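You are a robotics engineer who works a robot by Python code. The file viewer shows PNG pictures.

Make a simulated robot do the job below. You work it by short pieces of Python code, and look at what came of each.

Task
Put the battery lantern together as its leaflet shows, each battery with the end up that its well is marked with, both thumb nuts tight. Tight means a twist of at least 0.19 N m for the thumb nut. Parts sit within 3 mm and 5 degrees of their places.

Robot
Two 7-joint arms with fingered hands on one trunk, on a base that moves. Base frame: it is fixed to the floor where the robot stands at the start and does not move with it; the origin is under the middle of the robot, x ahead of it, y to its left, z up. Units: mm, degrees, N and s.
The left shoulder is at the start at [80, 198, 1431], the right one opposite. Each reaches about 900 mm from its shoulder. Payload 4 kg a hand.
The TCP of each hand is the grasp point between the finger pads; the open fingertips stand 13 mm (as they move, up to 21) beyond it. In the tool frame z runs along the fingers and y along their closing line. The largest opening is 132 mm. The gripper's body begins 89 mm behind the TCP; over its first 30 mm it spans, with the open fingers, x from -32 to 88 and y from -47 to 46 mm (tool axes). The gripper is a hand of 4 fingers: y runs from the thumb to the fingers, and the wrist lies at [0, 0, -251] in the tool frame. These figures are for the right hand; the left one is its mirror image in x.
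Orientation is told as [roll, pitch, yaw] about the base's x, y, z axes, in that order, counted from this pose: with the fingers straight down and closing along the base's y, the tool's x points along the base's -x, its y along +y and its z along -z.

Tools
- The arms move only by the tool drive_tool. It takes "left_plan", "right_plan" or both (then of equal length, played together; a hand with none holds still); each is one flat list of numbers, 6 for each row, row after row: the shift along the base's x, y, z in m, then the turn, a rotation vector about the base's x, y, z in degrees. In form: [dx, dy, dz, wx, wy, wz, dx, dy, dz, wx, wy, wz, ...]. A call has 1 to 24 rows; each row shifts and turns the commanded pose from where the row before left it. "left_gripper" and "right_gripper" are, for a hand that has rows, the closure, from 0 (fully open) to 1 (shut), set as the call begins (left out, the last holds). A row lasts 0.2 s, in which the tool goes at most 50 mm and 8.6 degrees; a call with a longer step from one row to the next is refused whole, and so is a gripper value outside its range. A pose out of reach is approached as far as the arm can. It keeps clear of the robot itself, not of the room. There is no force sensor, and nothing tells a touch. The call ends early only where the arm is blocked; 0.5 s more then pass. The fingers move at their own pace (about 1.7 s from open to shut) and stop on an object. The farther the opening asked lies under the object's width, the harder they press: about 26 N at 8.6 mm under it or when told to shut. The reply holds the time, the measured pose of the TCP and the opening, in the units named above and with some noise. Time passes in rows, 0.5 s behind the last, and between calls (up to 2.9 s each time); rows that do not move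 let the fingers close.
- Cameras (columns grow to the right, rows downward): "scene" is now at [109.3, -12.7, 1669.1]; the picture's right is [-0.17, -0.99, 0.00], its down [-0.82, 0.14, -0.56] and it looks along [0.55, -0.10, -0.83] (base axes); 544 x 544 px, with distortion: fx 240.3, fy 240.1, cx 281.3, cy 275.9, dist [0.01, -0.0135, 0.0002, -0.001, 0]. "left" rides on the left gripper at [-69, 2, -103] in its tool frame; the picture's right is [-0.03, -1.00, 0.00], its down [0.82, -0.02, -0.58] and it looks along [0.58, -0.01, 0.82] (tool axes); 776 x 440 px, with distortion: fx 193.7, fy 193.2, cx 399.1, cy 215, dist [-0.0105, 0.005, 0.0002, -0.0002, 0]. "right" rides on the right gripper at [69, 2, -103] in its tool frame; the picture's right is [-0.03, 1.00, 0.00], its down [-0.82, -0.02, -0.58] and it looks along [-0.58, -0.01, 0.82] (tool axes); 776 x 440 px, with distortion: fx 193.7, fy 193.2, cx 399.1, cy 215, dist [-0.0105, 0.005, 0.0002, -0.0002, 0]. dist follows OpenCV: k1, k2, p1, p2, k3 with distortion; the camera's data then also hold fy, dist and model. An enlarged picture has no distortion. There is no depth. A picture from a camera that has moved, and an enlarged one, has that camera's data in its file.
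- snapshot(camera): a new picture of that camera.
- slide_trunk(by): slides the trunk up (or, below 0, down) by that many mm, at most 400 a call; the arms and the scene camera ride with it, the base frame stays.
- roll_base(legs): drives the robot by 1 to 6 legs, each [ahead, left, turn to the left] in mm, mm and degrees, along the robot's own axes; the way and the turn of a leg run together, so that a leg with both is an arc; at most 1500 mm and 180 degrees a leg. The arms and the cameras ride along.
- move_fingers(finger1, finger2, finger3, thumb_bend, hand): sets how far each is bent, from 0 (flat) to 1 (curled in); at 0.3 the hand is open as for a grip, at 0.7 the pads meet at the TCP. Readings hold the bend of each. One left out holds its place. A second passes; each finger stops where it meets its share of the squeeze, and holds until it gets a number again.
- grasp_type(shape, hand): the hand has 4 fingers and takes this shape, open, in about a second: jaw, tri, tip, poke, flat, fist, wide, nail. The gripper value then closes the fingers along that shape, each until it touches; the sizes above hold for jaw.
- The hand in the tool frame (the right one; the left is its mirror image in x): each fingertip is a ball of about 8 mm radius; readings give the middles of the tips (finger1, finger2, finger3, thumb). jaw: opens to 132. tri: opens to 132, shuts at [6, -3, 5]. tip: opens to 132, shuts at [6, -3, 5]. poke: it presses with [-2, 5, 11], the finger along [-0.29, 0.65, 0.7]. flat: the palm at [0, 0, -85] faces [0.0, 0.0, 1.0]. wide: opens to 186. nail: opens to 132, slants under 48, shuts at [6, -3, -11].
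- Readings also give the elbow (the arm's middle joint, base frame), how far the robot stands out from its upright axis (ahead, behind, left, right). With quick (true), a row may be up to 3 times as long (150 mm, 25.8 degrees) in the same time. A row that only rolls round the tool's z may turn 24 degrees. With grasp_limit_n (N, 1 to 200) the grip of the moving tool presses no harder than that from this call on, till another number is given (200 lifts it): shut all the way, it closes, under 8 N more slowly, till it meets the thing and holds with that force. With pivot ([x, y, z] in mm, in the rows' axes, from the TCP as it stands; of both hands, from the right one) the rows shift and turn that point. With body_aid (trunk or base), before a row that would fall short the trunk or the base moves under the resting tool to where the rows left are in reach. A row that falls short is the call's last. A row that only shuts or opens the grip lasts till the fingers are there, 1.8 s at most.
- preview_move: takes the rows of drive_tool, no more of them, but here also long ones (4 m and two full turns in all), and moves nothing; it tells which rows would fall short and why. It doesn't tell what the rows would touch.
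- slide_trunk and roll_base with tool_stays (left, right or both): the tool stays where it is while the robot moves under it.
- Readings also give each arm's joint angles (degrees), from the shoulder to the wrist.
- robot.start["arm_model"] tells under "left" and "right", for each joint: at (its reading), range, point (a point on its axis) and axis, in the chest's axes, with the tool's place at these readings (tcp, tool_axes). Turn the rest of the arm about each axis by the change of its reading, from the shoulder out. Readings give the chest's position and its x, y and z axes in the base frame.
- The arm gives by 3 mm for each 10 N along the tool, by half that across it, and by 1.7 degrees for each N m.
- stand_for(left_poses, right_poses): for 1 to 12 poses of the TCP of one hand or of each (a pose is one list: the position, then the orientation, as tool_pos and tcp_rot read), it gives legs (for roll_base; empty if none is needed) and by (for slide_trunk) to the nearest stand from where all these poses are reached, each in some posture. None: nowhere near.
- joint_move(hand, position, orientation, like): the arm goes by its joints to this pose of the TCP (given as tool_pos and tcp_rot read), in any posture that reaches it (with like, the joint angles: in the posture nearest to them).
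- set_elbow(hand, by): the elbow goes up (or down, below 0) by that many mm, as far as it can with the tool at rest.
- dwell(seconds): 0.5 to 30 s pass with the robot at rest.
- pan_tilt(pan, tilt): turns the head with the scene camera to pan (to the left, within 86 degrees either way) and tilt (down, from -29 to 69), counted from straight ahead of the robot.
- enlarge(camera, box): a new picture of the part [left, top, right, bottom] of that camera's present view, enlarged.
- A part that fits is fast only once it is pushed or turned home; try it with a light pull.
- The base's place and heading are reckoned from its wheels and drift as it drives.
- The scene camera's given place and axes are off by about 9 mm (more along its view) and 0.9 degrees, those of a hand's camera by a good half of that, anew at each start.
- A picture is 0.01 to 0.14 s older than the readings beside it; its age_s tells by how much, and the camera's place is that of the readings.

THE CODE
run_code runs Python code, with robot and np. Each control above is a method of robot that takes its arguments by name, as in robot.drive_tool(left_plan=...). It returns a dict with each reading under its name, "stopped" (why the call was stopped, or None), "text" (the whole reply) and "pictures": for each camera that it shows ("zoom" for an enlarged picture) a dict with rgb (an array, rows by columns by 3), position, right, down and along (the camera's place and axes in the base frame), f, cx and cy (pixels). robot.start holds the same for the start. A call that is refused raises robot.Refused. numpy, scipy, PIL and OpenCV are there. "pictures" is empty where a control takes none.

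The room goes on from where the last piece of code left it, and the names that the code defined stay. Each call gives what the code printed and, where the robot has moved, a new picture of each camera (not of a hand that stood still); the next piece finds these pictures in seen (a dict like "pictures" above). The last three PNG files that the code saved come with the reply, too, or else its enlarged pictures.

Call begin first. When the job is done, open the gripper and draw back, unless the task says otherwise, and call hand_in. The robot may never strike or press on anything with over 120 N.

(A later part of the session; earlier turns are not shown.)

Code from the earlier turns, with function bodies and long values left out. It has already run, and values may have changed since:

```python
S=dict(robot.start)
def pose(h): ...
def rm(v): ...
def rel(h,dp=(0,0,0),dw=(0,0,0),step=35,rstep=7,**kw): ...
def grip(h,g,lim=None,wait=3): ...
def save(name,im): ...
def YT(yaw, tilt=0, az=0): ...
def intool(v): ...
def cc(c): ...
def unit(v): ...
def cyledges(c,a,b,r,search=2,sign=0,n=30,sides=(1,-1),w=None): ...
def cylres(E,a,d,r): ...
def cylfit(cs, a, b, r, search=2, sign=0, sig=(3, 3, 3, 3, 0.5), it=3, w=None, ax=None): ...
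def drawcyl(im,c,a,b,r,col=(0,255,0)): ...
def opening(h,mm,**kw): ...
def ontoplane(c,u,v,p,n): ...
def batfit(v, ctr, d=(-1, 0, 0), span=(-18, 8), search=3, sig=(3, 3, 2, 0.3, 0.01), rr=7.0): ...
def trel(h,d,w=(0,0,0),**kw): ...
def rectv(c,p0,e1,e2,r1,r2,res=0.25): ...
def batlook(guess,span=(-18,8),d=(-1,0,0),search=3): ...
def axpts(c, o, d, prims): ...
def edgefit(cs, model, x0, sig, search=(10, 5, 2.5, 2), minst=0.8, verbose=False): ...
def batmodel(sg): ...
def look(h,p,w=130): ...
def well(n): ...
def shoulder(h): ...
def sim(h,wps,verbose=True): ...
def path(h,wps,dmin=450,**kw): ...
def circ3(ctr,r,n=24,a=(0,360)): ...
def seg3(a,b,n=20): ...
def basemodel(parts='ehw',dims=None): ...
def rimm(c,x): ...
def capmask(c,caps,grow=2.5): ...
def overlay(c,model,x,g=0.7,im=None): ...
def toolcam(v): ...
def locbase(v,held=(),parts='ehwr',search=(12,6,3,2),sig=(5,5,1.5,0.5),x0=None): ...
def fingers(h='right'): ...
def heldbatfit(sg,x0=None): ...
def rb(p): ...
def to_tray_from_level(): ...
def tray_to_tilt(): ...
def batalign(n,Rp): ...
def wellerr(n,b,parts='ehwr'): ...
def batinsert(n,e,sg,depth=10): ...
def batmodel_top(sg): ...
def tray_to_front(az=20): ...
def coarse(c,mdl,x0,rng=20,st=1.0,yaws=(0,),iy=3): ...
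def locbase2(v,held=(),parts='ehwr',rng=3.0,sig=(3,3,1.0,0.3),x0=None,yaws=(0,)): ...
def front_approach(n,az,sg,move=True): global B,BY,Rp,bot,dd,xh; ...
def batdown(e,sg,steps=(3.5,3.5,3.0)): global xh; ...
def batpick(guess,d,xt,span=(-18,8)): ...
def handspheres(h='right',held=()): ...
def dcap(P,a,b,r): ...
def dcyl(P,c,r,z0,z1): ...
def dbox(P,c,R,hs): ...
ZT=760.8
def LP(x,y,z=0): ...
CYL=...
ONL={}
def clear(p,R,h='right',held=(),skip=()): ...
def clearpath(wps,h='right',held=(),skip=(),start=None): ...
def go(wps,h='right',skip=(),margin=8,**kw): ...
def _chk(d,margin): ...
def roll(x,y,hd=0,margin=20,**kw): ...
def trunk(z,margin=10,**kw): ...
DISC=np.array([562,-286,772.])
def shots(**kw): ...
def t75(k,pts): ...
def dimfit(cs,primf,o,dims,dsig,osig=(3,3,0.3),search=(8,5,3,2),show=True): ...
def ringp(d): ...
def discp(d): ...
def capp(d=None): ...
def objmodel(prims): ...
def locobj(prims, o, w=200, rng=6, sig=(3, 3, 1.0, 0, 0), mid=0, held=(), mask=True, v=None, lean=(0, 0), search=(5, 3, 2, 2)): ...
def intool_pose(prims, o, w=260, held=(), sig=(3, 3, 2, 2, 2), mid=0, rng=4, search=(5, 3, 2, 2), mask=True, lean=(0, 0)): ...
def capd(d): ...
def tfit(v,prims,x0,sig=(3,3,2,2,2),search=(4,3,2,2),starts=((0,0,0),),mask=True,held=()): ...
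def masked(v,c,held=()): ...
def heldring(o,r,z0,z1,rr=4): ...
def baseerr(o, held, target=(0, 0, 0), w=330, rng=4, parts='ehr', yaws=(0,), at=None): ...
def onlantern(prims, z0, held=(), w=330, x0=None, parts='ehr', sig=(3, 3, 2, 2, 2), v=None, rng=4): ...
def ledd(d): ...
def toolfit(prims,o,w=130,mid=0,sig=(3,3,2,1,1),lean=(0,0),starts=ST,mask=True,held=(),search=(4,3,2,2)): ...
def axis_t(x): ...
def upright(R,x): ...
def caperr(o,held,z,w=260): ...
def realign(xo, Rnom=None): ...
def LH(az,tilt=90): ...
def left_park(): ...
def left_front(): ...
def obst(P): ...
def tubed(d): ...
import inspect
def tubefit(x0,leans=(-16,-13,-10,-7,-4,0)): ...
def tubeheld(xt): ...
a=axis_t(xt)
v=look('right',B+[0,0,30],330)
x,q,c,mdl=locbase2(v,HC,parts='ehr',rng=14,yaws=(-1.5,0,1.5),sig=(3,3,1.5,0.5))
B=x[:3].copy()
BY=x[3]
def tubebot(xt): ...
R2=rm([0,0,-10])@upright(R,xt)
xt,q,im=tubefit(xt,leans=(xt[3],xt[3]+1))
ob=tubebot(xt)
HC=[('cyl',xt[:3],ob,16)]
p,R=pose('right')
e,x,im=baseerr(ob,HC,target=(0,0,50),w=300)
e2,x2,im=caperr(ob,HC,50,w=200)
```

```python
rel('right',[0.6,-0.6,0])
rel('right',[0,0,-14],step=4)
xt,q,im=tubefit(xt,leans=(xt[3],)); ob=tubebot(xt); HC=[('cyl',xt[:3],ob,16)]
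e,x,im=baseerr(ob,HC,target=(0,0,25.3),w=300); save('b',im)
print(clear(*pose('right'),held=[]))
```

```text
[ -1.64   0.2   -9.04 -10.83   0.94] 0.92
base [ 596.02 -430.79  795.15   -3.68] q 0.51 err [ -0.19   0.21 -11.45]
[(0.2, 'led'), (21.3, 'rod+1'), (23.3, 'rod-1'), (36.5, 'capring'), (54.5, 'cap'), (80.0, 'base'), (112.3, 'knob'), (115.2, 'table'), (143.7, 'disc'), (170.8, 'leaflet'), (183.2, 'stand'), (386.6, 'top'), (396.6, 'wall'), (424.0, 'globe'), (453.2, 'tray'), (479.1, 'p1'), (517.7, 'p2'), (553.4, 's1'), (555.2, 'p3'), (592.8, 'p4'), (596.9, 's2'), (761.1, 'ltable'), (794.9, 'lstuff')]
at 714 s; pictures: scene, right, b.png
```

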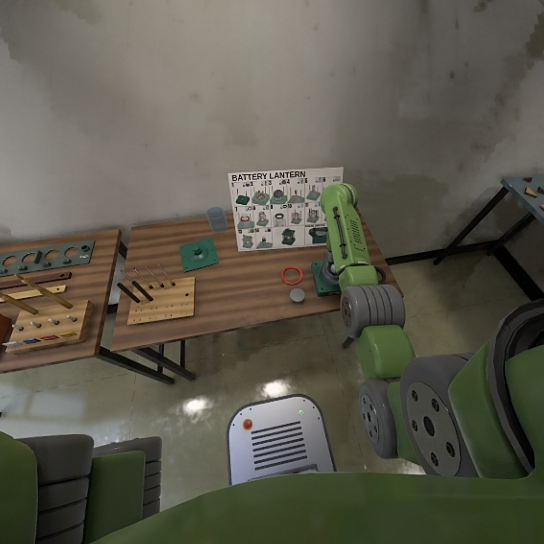

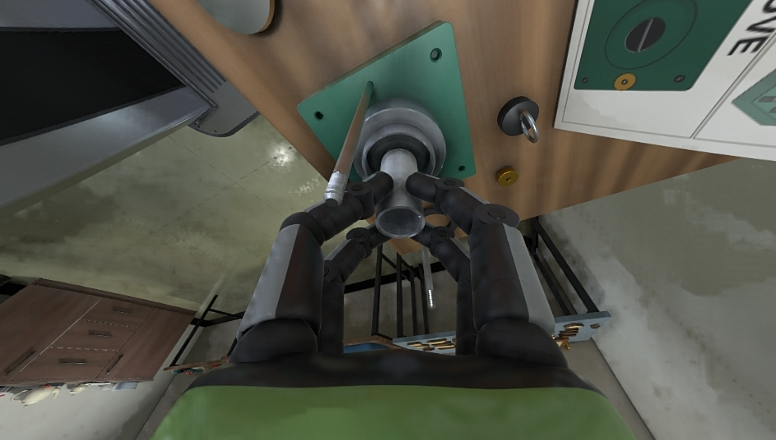

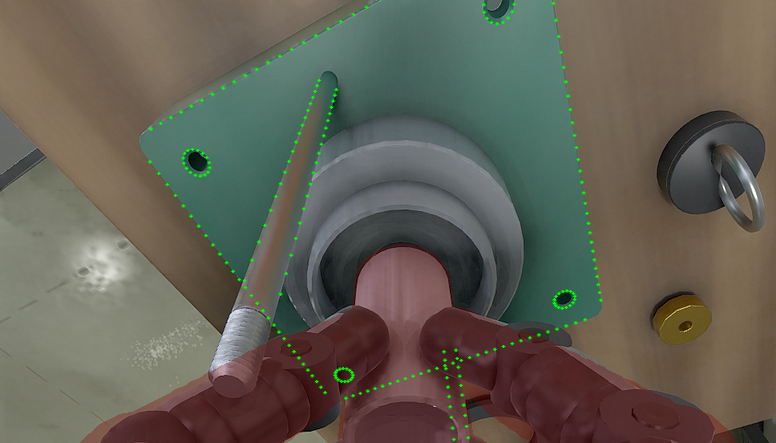

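```python
rel('right',[0,0,-10],step=3)
xt,q,im=tubefit(xt,leans=(xt[3],)); ob=tubebot(xt); HC=[('cyl',xt[:3],ob,16)]
e,x,im=baseerr(ob,HC,target=(0,0,25.3),w=300)
rel('right',[0,0,-3],step=1.5)
xt,q,im=tubefit(xt,leans=(xt[3],)); ob=tubebot(xt); HC=[('cyl',xt[:3],ob,16)]
e,x,im=baseerr(ob,HC,target=(0,0,25.3),w=300); save('b',im)
```

```text
[ -1.66   0.2   -9.   -10.7    0.92] 0.89
base [ 595.65 -430.29  796.16   -3.72] q 0.48 err [ 0.49 -0.22 -1.1 ]
[ -2.18   0.22  -9.08 -10.54   1.04] 0.82
base [ 595.57 -430.21  796.28   -3.66] q 0.44 err [ 0.54  0.6  -0.06]
at 717 s; pictures: scene, right, b.png
```

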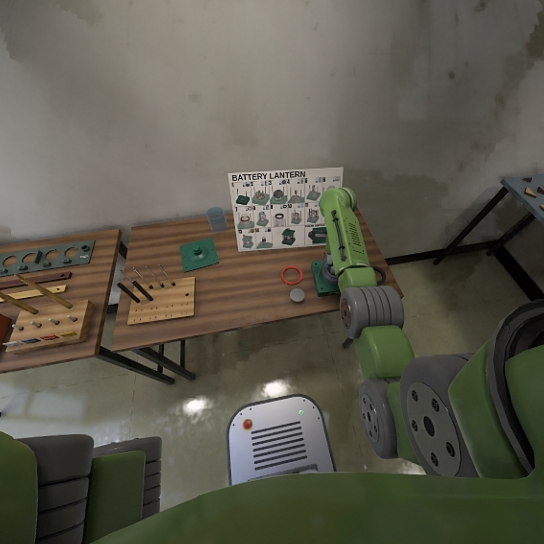

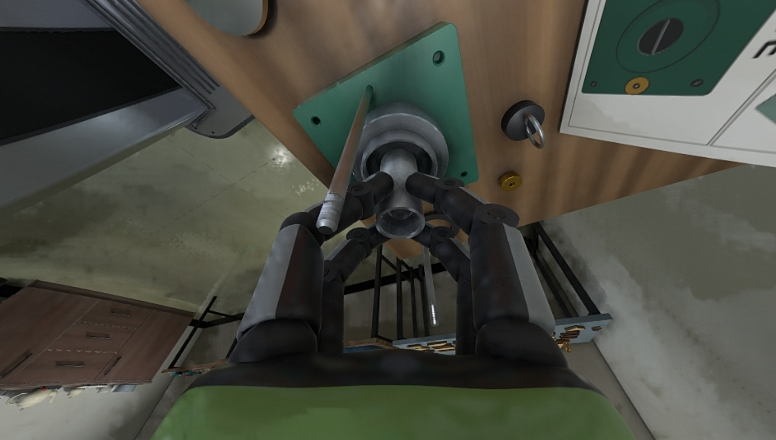

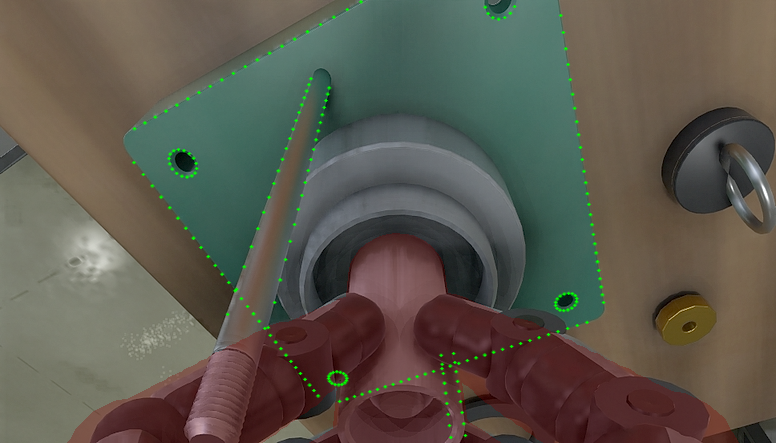

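```python
B[:2]=x[:2]
rel('right',[0,0,1.2])
opening('right',36)
HELD=[]
rel('right',[0,0,40],step=10)
ONL['tube']=(0,0,16,95.5)
TUBET=[('c',70,16,-180,180,70),('c',70-0.9,13.1,-180,180,50),('s',20,67,16,30)]
r_,xb,im=onlantern(TUBET,25.3,held=[('cyl',)+tuple(pose('right')[1].T@(LP(0,0,z)-pose('right')[0]) for z in (25,95))+(16,)],w=330); save('a',im)
v=look('right',LP(0,0,80),130); save('b',v['rgb'])
```

```text
open 37.0 tips [[18.3, 26.7, 5.0], [-17.8, 26.2, 5.0], [-17.3, -26.1, 5.7], [17.4, -25.3, 5.8]] [0.59, 0.59, 0.59, 0.59]
base [ 595.75 -431.59  796.45   -3.71] q 0.58 | part on base [ 0.03  1.31 26.41] lean [-0.14 -0.29] q 0.98
at 720 s; pictures: scene, right, a.png, b.png
```

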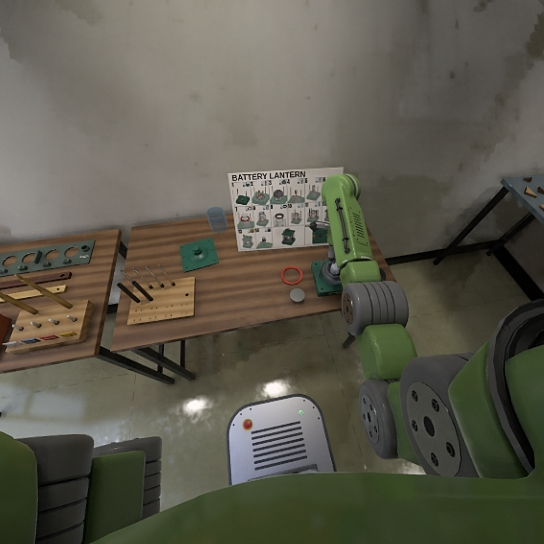

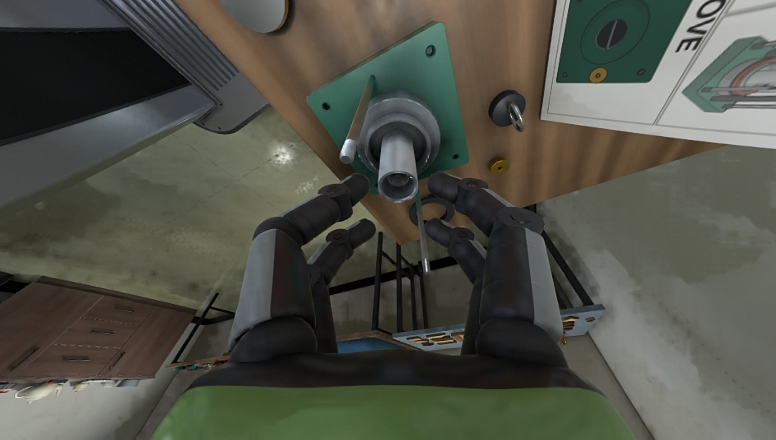

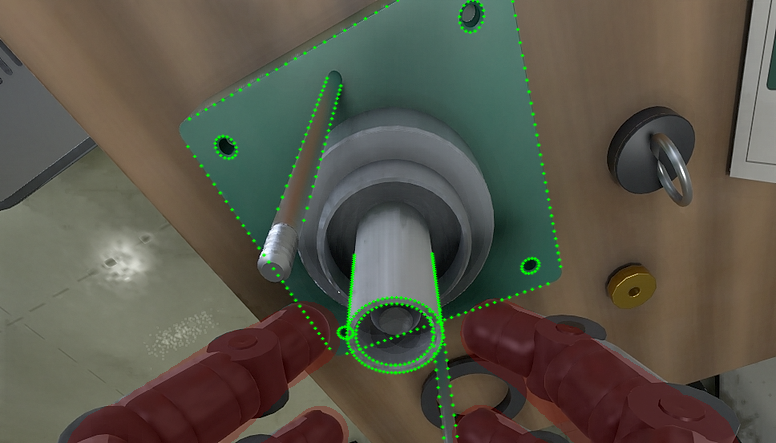

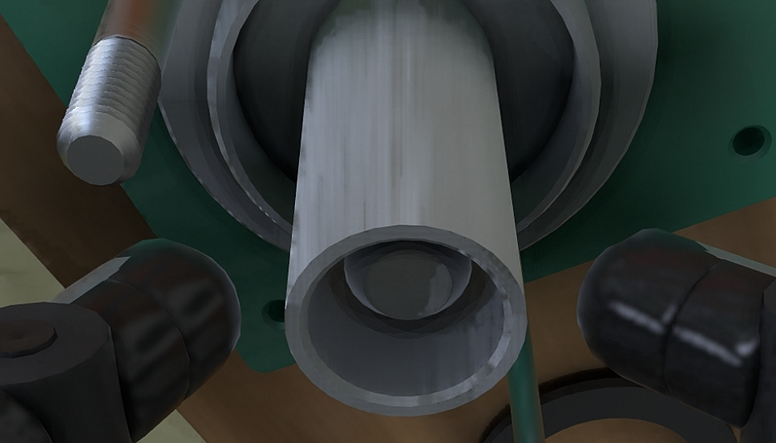

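```python
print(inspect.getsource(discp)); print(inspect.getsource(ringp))
p,R=pose('right')
Rd=YT(BY-110)
go([(p*[1,1,0]+[0,0,1000],R),([548,-275,990],Rd)],skip=['tube'])
opening('right',66)
go([([546,-284,850],Rd)])
DISC=[27,21.7,9]
x,q,im=locobj(discp(DISC),[545.6,-284.8,ZT],w=170,rng=8,mid=15); save('a',im)
```

```text
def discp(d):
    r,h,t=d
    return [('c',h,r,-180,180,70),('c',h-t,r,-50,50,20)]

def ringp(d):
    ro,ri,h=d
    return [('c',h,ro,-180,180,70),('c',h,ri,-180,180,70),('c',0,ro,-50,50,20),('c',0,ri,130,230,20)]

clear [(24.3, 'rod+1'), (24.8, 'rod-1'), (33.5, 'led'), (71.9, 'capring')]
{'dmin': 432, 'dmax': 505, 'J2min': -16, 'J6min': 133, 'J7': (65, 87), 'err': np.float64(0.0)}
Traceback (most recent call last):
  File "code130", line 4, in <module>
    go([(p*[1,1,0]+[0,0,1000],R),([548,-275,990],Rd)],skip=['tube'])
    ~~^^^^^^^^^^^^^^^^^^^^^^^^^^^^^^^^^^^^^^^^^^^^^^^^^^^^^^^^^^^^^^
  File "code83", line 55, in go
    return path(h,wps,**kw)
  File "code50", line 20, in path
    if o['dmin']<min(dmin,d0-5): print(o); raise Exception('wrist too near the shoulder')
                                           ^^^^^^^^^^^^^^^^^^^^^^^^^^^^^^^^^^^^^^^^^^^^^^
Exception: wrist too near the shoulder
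at 720 s; pictures: none, as the robot has not moved
```

```python
go([(p*[1,1,0]+[0,0,985],R),([590,-290,975],Rd),([560,-284,900],Rd)],skip=['tube'])
opening('right',66)
go([([546,-284,850],Rd)])
DISC=[27,21.7,9]
x,q,im=locobj(discp(DISC),[545.6,-284.8,ZT],w=170,rng=8,mid=15); save('a',im)
```

```text
clear [(24.3, 'rod+1'), (24.8, 'rod-1'), (33.6, 'led'), (71.9, 'capring')]
right pos [561.9, -284.2, 901.1] rot [0.0, 0.2, -113.4] open 37.0 q [-5.2, -14.1, 82.9, 31.9, 44.3, -125.3, 72.6] t 725.1 stopped None
open 65.1 tips [[18.2, 40.7, 5.3], [-18.1, 41.6, 5.3], [-18.1, -40.5, 5.3], [17.6, -40.4, 4.4]] [0.5, 0.5, 0.5, 0.5]
clear [(37.0, 'rod+1'), (55.7, 'disc'), (55.8, 'base'), (66.0, 'cap')]
right pos [543.6, -284.3, 848.9] rot [-0.1, 0.0, -113.7] open 65.1 q [-5.4, -17.6, 77.7, 35.1, 39.4, -117.1, 68.4] t 728.0 stopped None
obj [ 542.24 -280.45  759.21    0.      0.  ] q 0.90 in tool [ 2.98 -2.64 89.7 ]
at 728 s; pictures: scene, right, a.png
```

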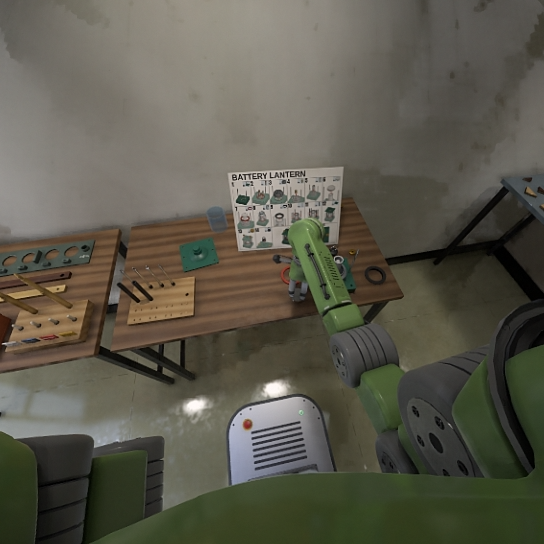

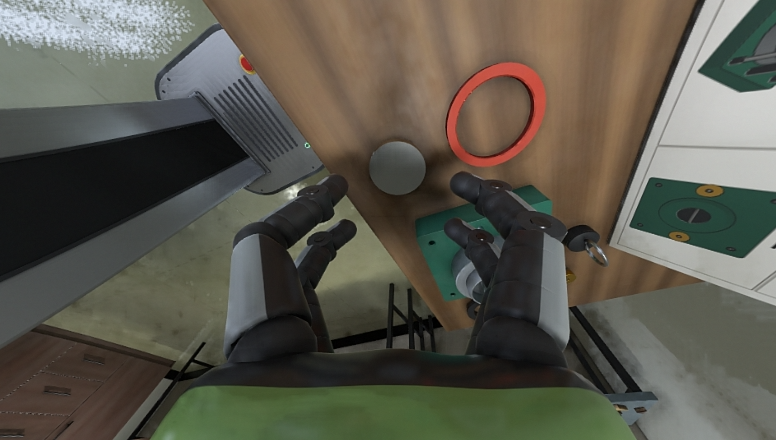

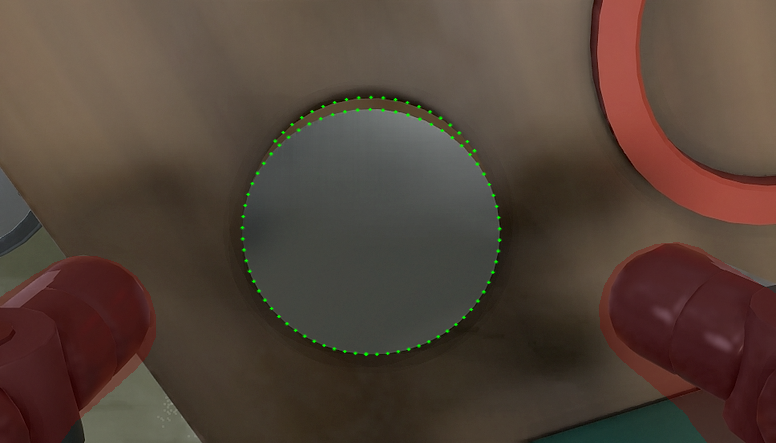

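```python
oD=x[:3].copy()
go([([oD[0],oD[1],805],Rd)],skip=['disc'],fix=1)
x,q,im=locobj(discp(DISC),oD,w=150,rng=4,mid=15,sig=(3,3,2,0,0)); save('a',im)
p,R=pose('right'); d=x[:3]+[0,0,17.2+5]-p; print(d)
```

```text
clear [(30.6, 'table'), (36.8, 'base'), (39.3, 'rod+1'), (61.1, 'cap')]
right pos [542.6, -280.3, 806.8] rot [0.7, 0.0, -113.3] open 65.2 q [-6.3, -16.6, 71.3, 35.6, 34.8, -109.0, 64.6] t 729.4 stopped None
obj [ 543.69 -281.42  760.72    0.      0.  ] q 0.79 in tool [-0.6   0.88 46.09]
[  1.09  -1.12 -23.88]
at 729 s; pictures: scene, right, a.png
```

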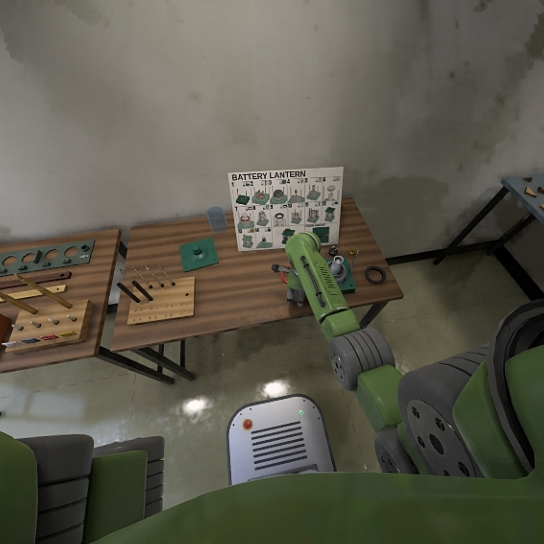

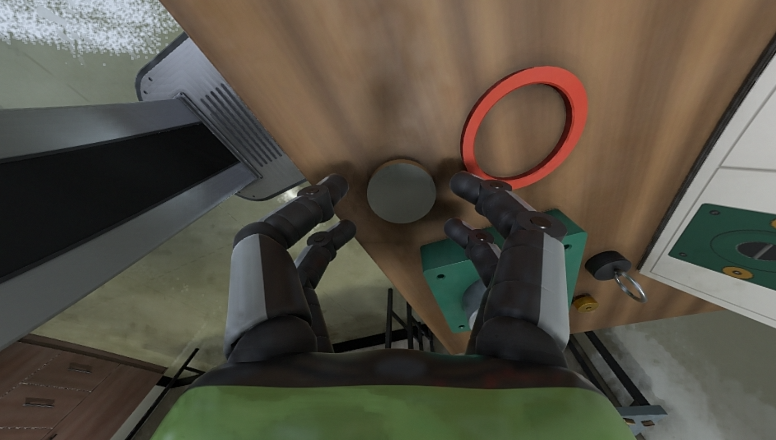

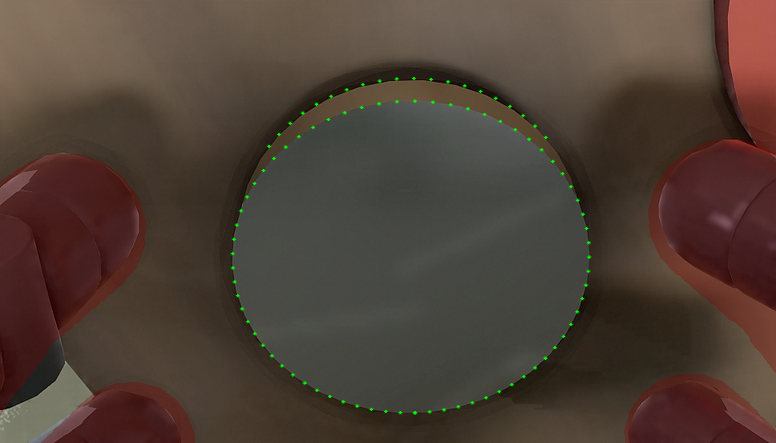

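```python
rel('right',d+[0,0,-0.5],step=8)
opening('right',52,lim=6)
x,q,im=locobj(discp(DISC),x[:3],w=130,rng=3,mid=15,sig=(3,3,2,0,0)); save('a',im)
```

```text
open 51.0 tips [[17.5, 33.7, 5.8], [-18.9, 33.8, 5.0], [-17.9, -34.0, 6.1], [18.3, -33.8, 4.7]] [0.54, 0.54, 0.54, 0.54]
obj [ 544.44 -280.73  761.11    0.      0.  ] q 0.58 in tool [-0.84 -0.58 21.59]
at 733 s; pictures: scene, right, a.png
```

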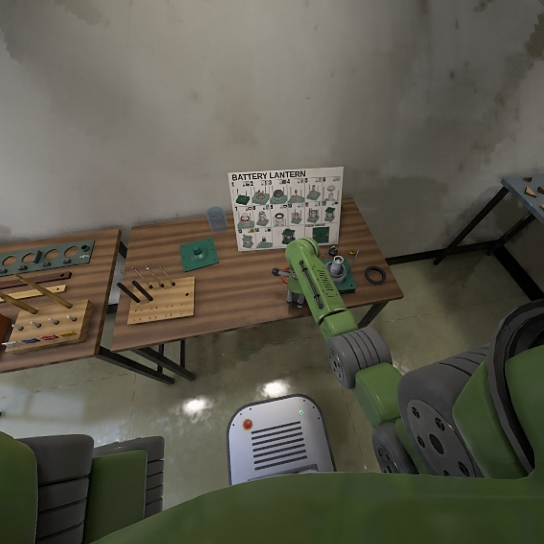

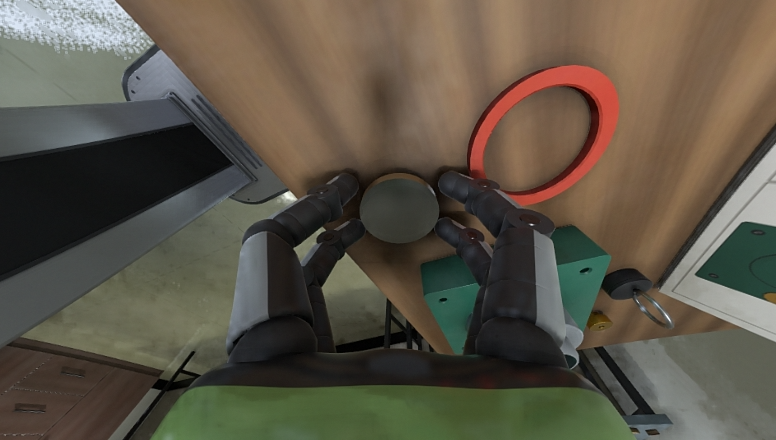

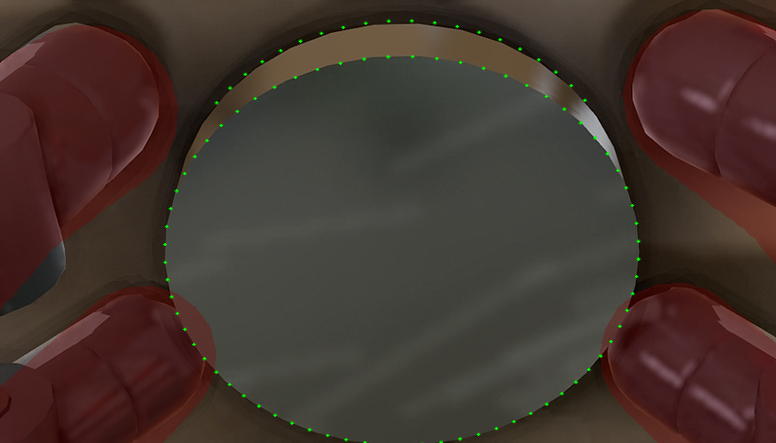

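```python
grip('right',0.80,lim=6)
rel('right',[0,0,25],step=8)
del CYL['disc']
DISCH=[('c',21.7,27,-180,180,80),('c',21.7-8.2,27,-40,40,20)]
xd,q,im=toolfit(DISCH,[-0.5,0,21.6],w=150,mid=18,sig=(3,3,2,2,2)); save('a',im); print(S['right_fingertips'])
```

```text
open 38.6 tips [[17.6, 26.1, 4.8], [-17.8, 26.9, 5.2], [-18.2, -26.7, 4.5], [18.4, -27.2, 4.5]] [0.59, 0.59, 0.58, 0.58]
in tool [ 0.01 -0.69 20.88  0.04  0.34] q 0.63
[[17.6, 26.1, 4.8], [-17.8, 26.9, 5.2], [-18.2, -26.7, 4.5], [18.4, -27.2, 4.5]]
at 736 s; pictures: scene, right, a.png
```

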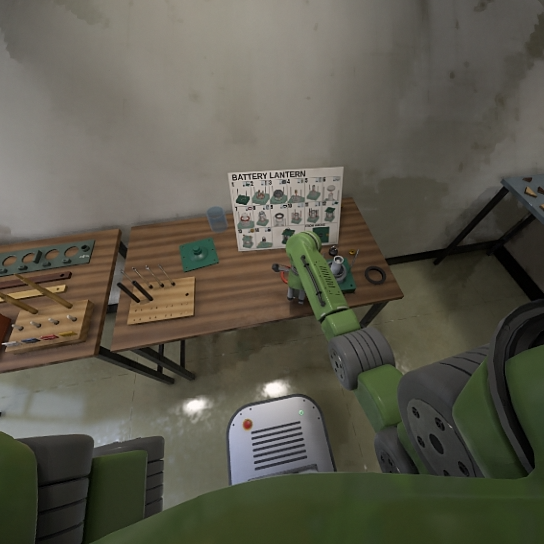

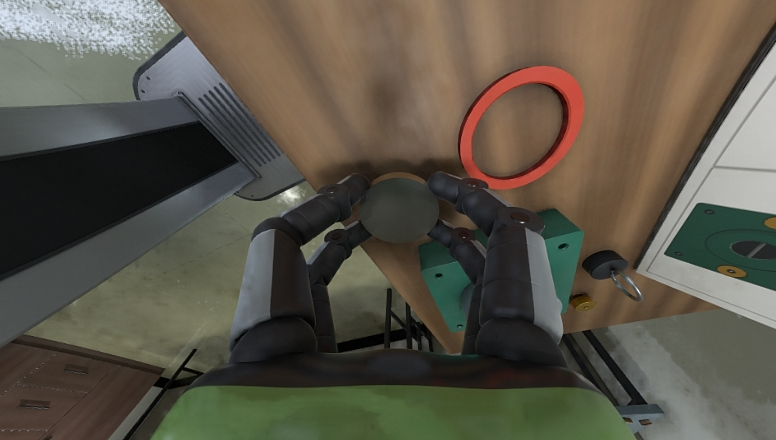

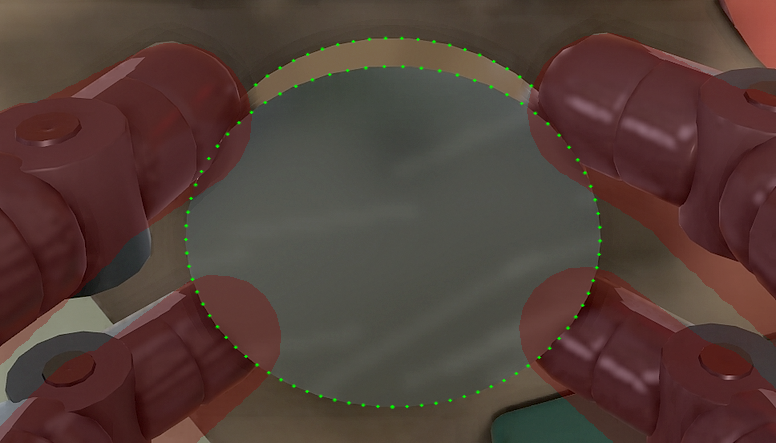

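```python
HELD=heldring(xd[:2],27,-1,8)+[(np.array([0,-0.7,10.]),np.array([0,-0.7,10.1]),12.5)]
HC=[('cyl',np.array([xd[0],xd[1],-0.8]),np.array([xd[0],xd[1],7.5]),27)]
p,R=pose('right'); Rd=YT(BY-112)
go([([560,-284,900],Rd),([590,-290,985],Rd),(LP(0,0,190),Rd),(LP(0,0,165),Rd)],fix=1)
p,R=pose('right')
HT=[('cyl',R.T@(LP(0,0,25)-p),R.T@(LP(0,0,96)-p),16)]
def both(prims,z0,held,heldbase,w=330,sig=(3,3,2,2,2),at=None,dzs=(-1.5,0,1.5),x0=(0,0)):
    v=look('right',B+[0,0,z0] if at is None else at,w)
    xb,qb,c,mdl=locbase2(v,held+heldbase,parts='ehr',rng=4,sig=(3,3,1.5,0.5)); c2=masked(v,toolcam(v),held); m2=objmodel(prims); out=[]
    for dz in dzs:
        x=coarse(c2,m2,np.r_[xb[:3]+rm([0,0,xb[3]])@np.array([x0[0],x0[1],z0+dz]),0,0],2.5,0.4); out.append(edgefit([c2],m2,x,sig,search=(4,3,2,2)))
    x,q=max(out,key=lambda t:t[1]); r_=rm([0,0,-xb[3]])@(x[:3]-xb[:3])
    print('base',xb,'q %.2f'%qb,'| part on base',r_,'lean',x[3:],'q %.2f'%q); im=overlay(c2,m2,x,0.8); overlay(c,mdl,xb,im=im); return r_,xb,x,v,im
r_,xb,x,v,im=both(TUBET,25.5,HC,HT,sig=(3,3,0.5,0.3,0.3),dzs=(0,)); save('a',im)
```

```text
clear [(25.3, 'rod+1'), (29.4, 'rod-1'), (31.3, 'table'), (43.8, 'base')]
right pos [594.8, -429.7, 960.9] rot [-0.1, 0.1, -115.5] open 38.5 q [12.8, 1.6, 78.4, 27.0, 51.5, -136.1, 63.9] t 742.4 stopped None
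base [ 595.01 -431.16  795.4    -3.64] q 0.58 | part on base [ 0.16  1.23 25.95] lean [-0.07 -0.17] q 0.57
at 742 s; pictures: scene, right, a.png
```

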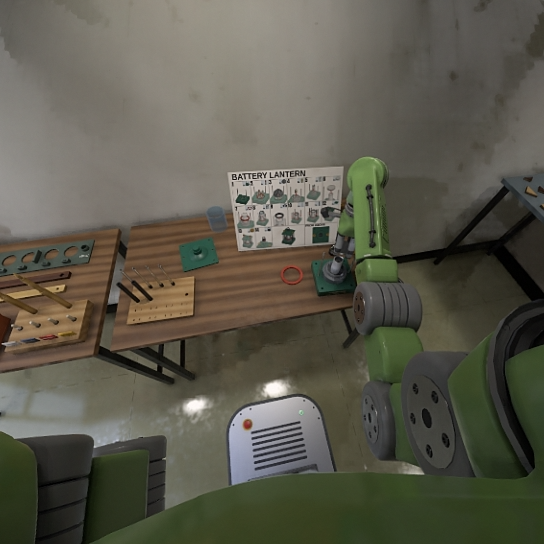

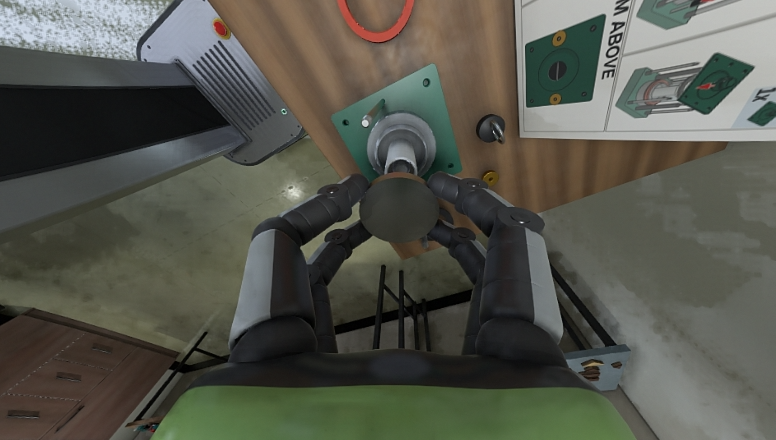

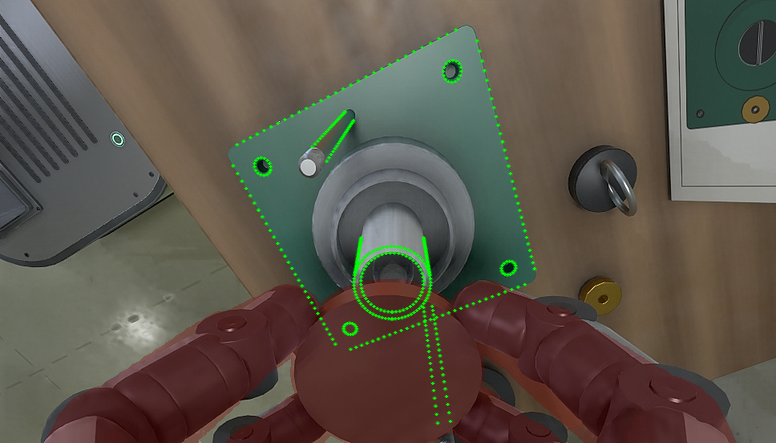

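```python
B[:2]=xb[:2]
TT=np.array([0.1,0.9,96.])
p,R=v['tool']; e=xb[:3]+rm([0,0,xb[3]])@(TT+[0,0,4])-(p+R@xd[:3]); print(e)
rel('right',e,step=12)
def HTf():
    p,R=pose('right'); return [('cyl',R.T@(LP(0,0,25)-p),R.T@(LP(0,0,96)-p),16)]
xd,q,im=toolfit(DISCH,xd,w=150,mid=18,sig=(3,3,2,2,2))
e,x,im=baseerr(xd[:3],HC+HTf(),target=TT,w=310); save('a',im)
```

```text
[  1.    -0.92 -44.62]
in tool [ 0.12 -0.62 20.87  0.03  0.26] q 0.62
base [ 595.8  -429.95  795.18   -3.64] q 0.51 err [-0.37 -0.45 -3.15]
at 744 s; pictures: scene, right, a.png
```

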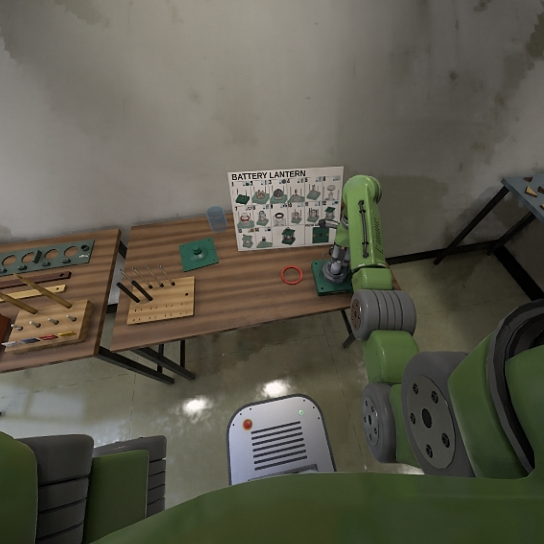

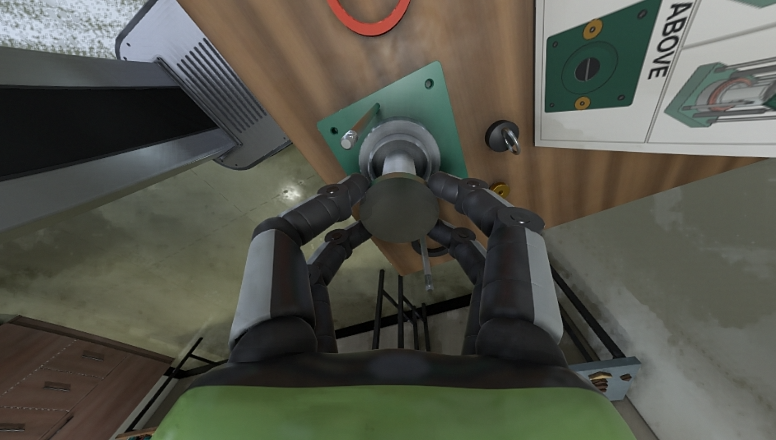

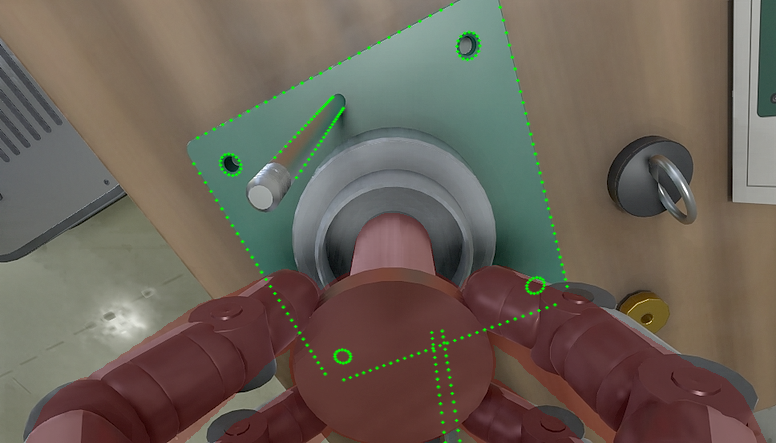

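```python
rel('right',[-0.35,-0.4,0])
for dz in (-5,-3):
    rel('right',[0,0,dz],step=2)
    xd2,q,im=toolfit(DISCH,xd,w=150,mid=18,sig=(3,3,2,2,2))
    e,x,im=baseerr(xd2[:3],HC+HTf(),target=TT,w=310); save('a',im)
    if abs(xd2[2]-xd[2])>0.6 or np.abs(xd2[3:]-xd[3:]).max()>1.5: break
```

```text
in tool [ 0.2  -0.63 20.93 -0.19  0.87] q 0.63
base [ 596.12 -430.22  795.88   -3.7 ] q 0.51 err [ 0.43 -0.5   2.81]
in tool [ 0.21 -0.66 20.94 -0.24  0.67] q 0.63
base [ 596.2  -430.33  794.75   -3.61] q 0.52 err [0.74 0.07 5.1 ]
at 747 s; pictures: scene, right, a.png
```

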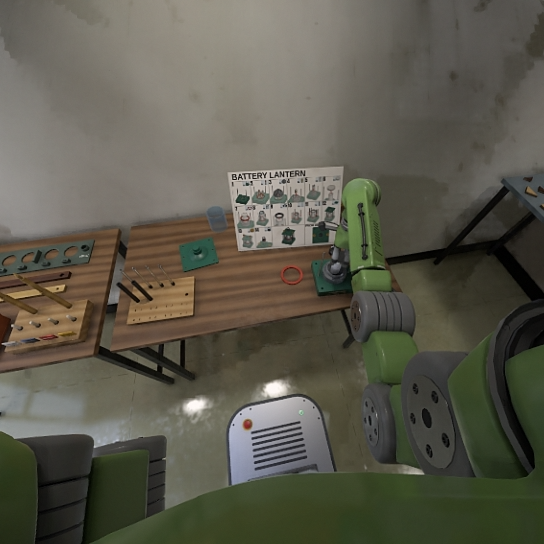

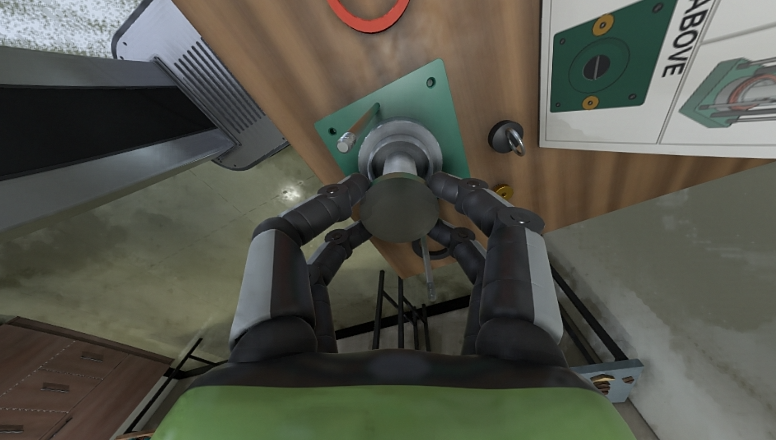

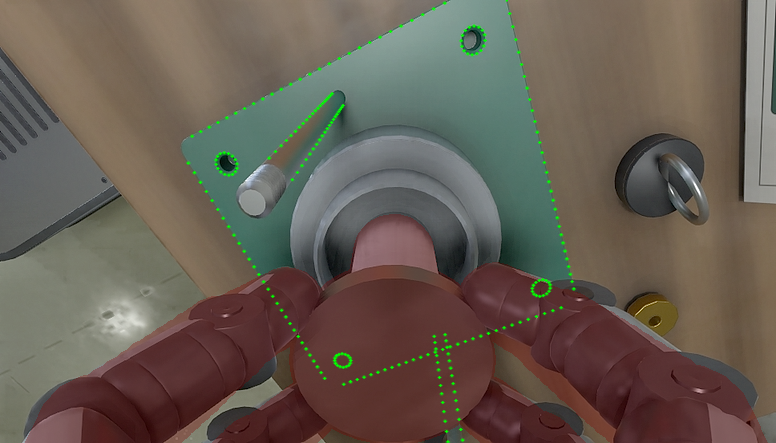

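```python
for dz in (-4,-2.5,-2,-1.5):
    rel('right',[0,0,dz],step=2)
    xd2,q,im=toolfit(DISCH,xd,w=150,mid=18,sig=(3,3,2,2,2))
    e,x,im=baseerr(xd2[:3],HC+HTf(),target=TT,w=310); save('a',im)
    if abs(xd2[2]-xd[2])>0.4 or np.abs(xd2[3:]-xd[3:]).max()>1.5: break
```

```text
in tool [ 0.02 -0.75 20.31  0.4   0.55] q 0.63
base [ 596.99 -430.41  795.24   -3.55] q 0.50 err [ 0.63 -0.24  6.55]
at 747 s; pictures: scene, a.png
```

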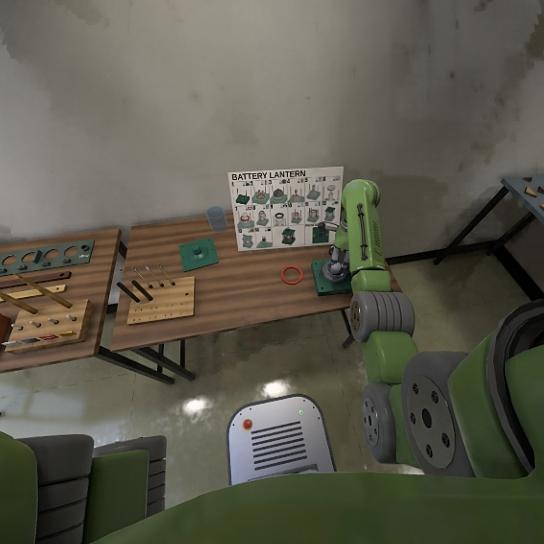

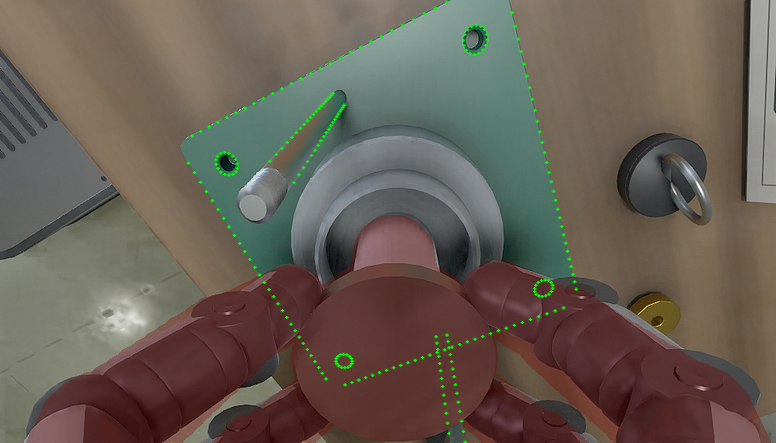

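```python
rel('right',[0,0,2.2],step=2)
opening('right',60)
HELD=[]
ONL['disc']=(0,0,27,112)
rel('right',[0,0,35],step=10)
def HDf(z0=103,z1=111.5):
    p,R=pose('right'); return [('cyl',R.T@(LP(0,0,z0)-p),R.T@(LP(0,0,z1)-p),27)]
r_,xb,x,v,im=both(DISCH,89.5,[],HDf()+HTf(),sig=(3,3,3,2,2),dzs=(-6,-3,0,2)); save('a',im)
```

```text
open 59.7 tips [[17.4, 38.0, 5.6], [-18.1, 37.1, 4.5], [-18.1, -37.3, 4.8], [19.1, -37.3, 5.7]] [0.52, 0.52, 0.52, 0.52]
base [ 595.49 -430.92  795.11   -3.55] q 0.53 | part on base [-0.44  1.24 89.54] lean [0.27 0.02] q 0.98
at 752 s; pictures: scene, right, a.png
```

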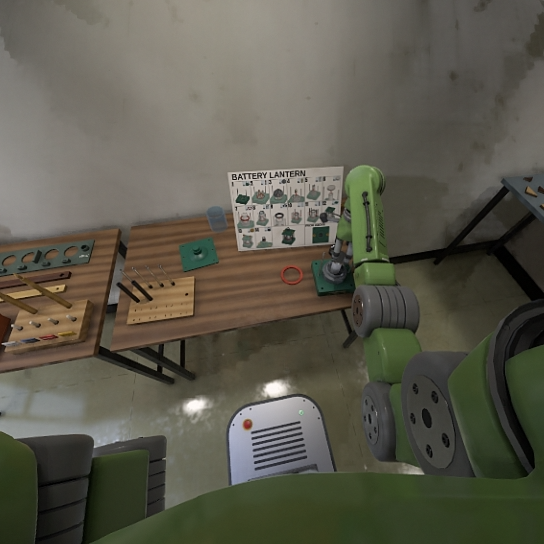

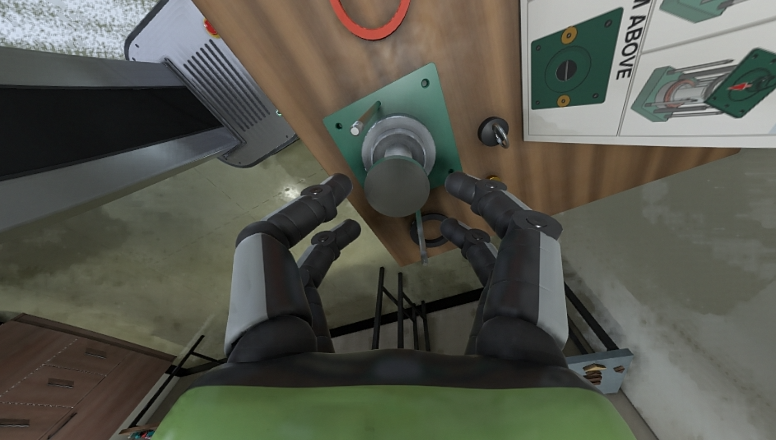

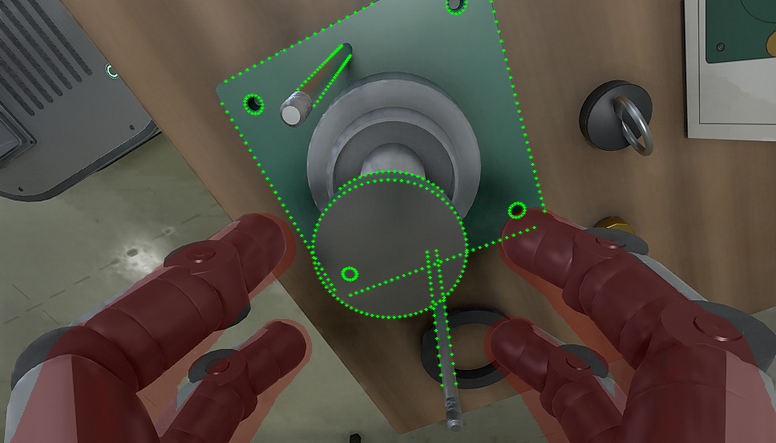

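```python
p,R=pose('right'); Rs=YT(-107,30,-107)
go([(p*[1,1,0]+[0,0,975],R),([630,-300,960],YT(-107,15,-107)),([635,-300,843],Rs)])
v=look('right',LP(0,0,85),150); print(v['position']); save('a',v['rgb'])
```

```text
clear [(23.5, 'rod+1'), (27.6, 'disc'), (30.7, 'rod-1'), (47.1, 'tube')]
right pos [635.6, -298.9, 843.4] rot [-0.1, -30.1, -107.2] open 59.8 q [-14.9, 36.5, 30.7, 13.1, 15.2, -119.1, 73.1] t 756.6 stopped None
[ 670.5 -191.9  898.8]
at 757 s; pictures: scene, right, a.png
```

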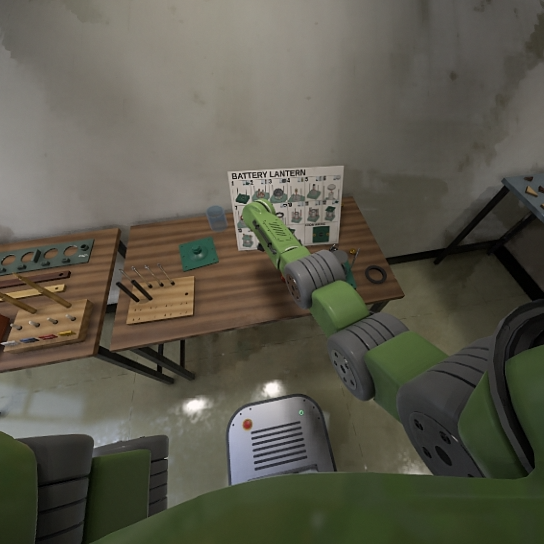

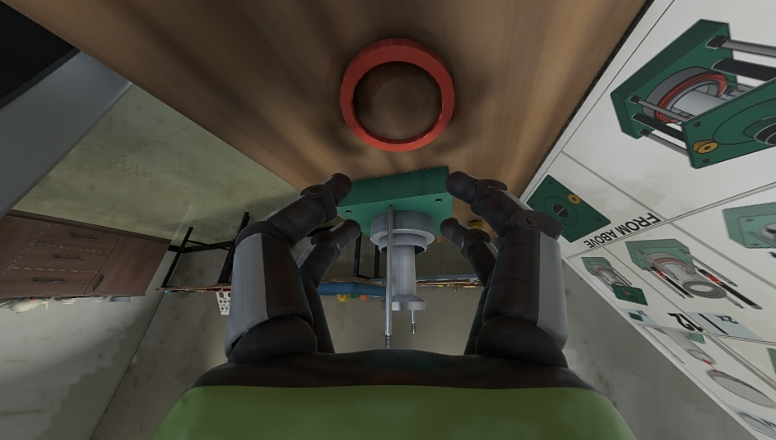

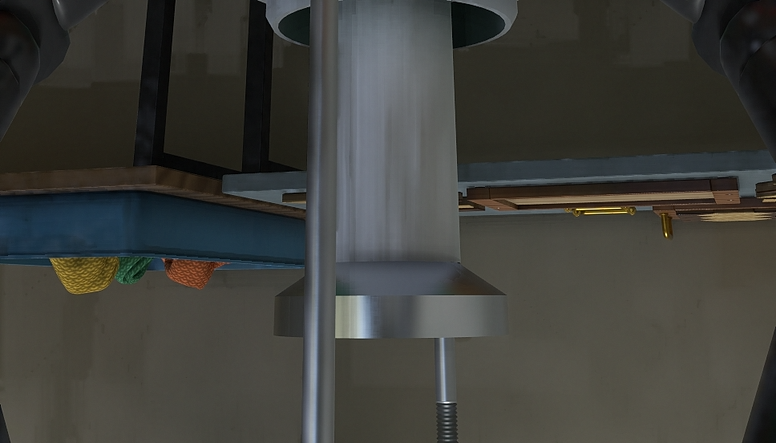

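```python
oR=np.array([641.7,-281,ZT])
v1=look('right',oR,150); save('a',v1['rgb'])
Rr=YT(BY-120)
opening('right',100)
go([([640,-285,880],YT(-112,15,-107)),([641,-281,825],Rr)])
v2=look('right',oR,190); save('b',v2['rgb'])
cs=[masked(v,toolcam(v)) for v in (v2,)]
x,q,im=locobj(ringp([42,33.3,7]),oR,v=v2,rng=6); save('c',im)
```

```text
open 98.1 tips [[17.5, 58.9, 4.8], [-18.6, 58.0, 5.1], [-17.9, -58.1, 5.5], [19.0, -57.9, 4.7]] [0.4, 0.4, 0.4, 0.41]
clear [(37.4, 'base'), (50.4, 'table'), (63.1, 'rod+1'), (80.8, 'cap')]
right pos [639.0, -282.6, 822.7] rot [0.1, -0.1, -123.8] open 98.2 q [-4.8, 14.7, 48.4, 25.9, 34.4, -107.9, 73.0] t 761.6 stopped None
obj [ 639.38 -281.52  760.2     0.      0.  ] q 0.70 in tool [ 1.22 -0.39 62.49]
at 762 s; pictures: scene, right, a.png, b.png, c.png
```

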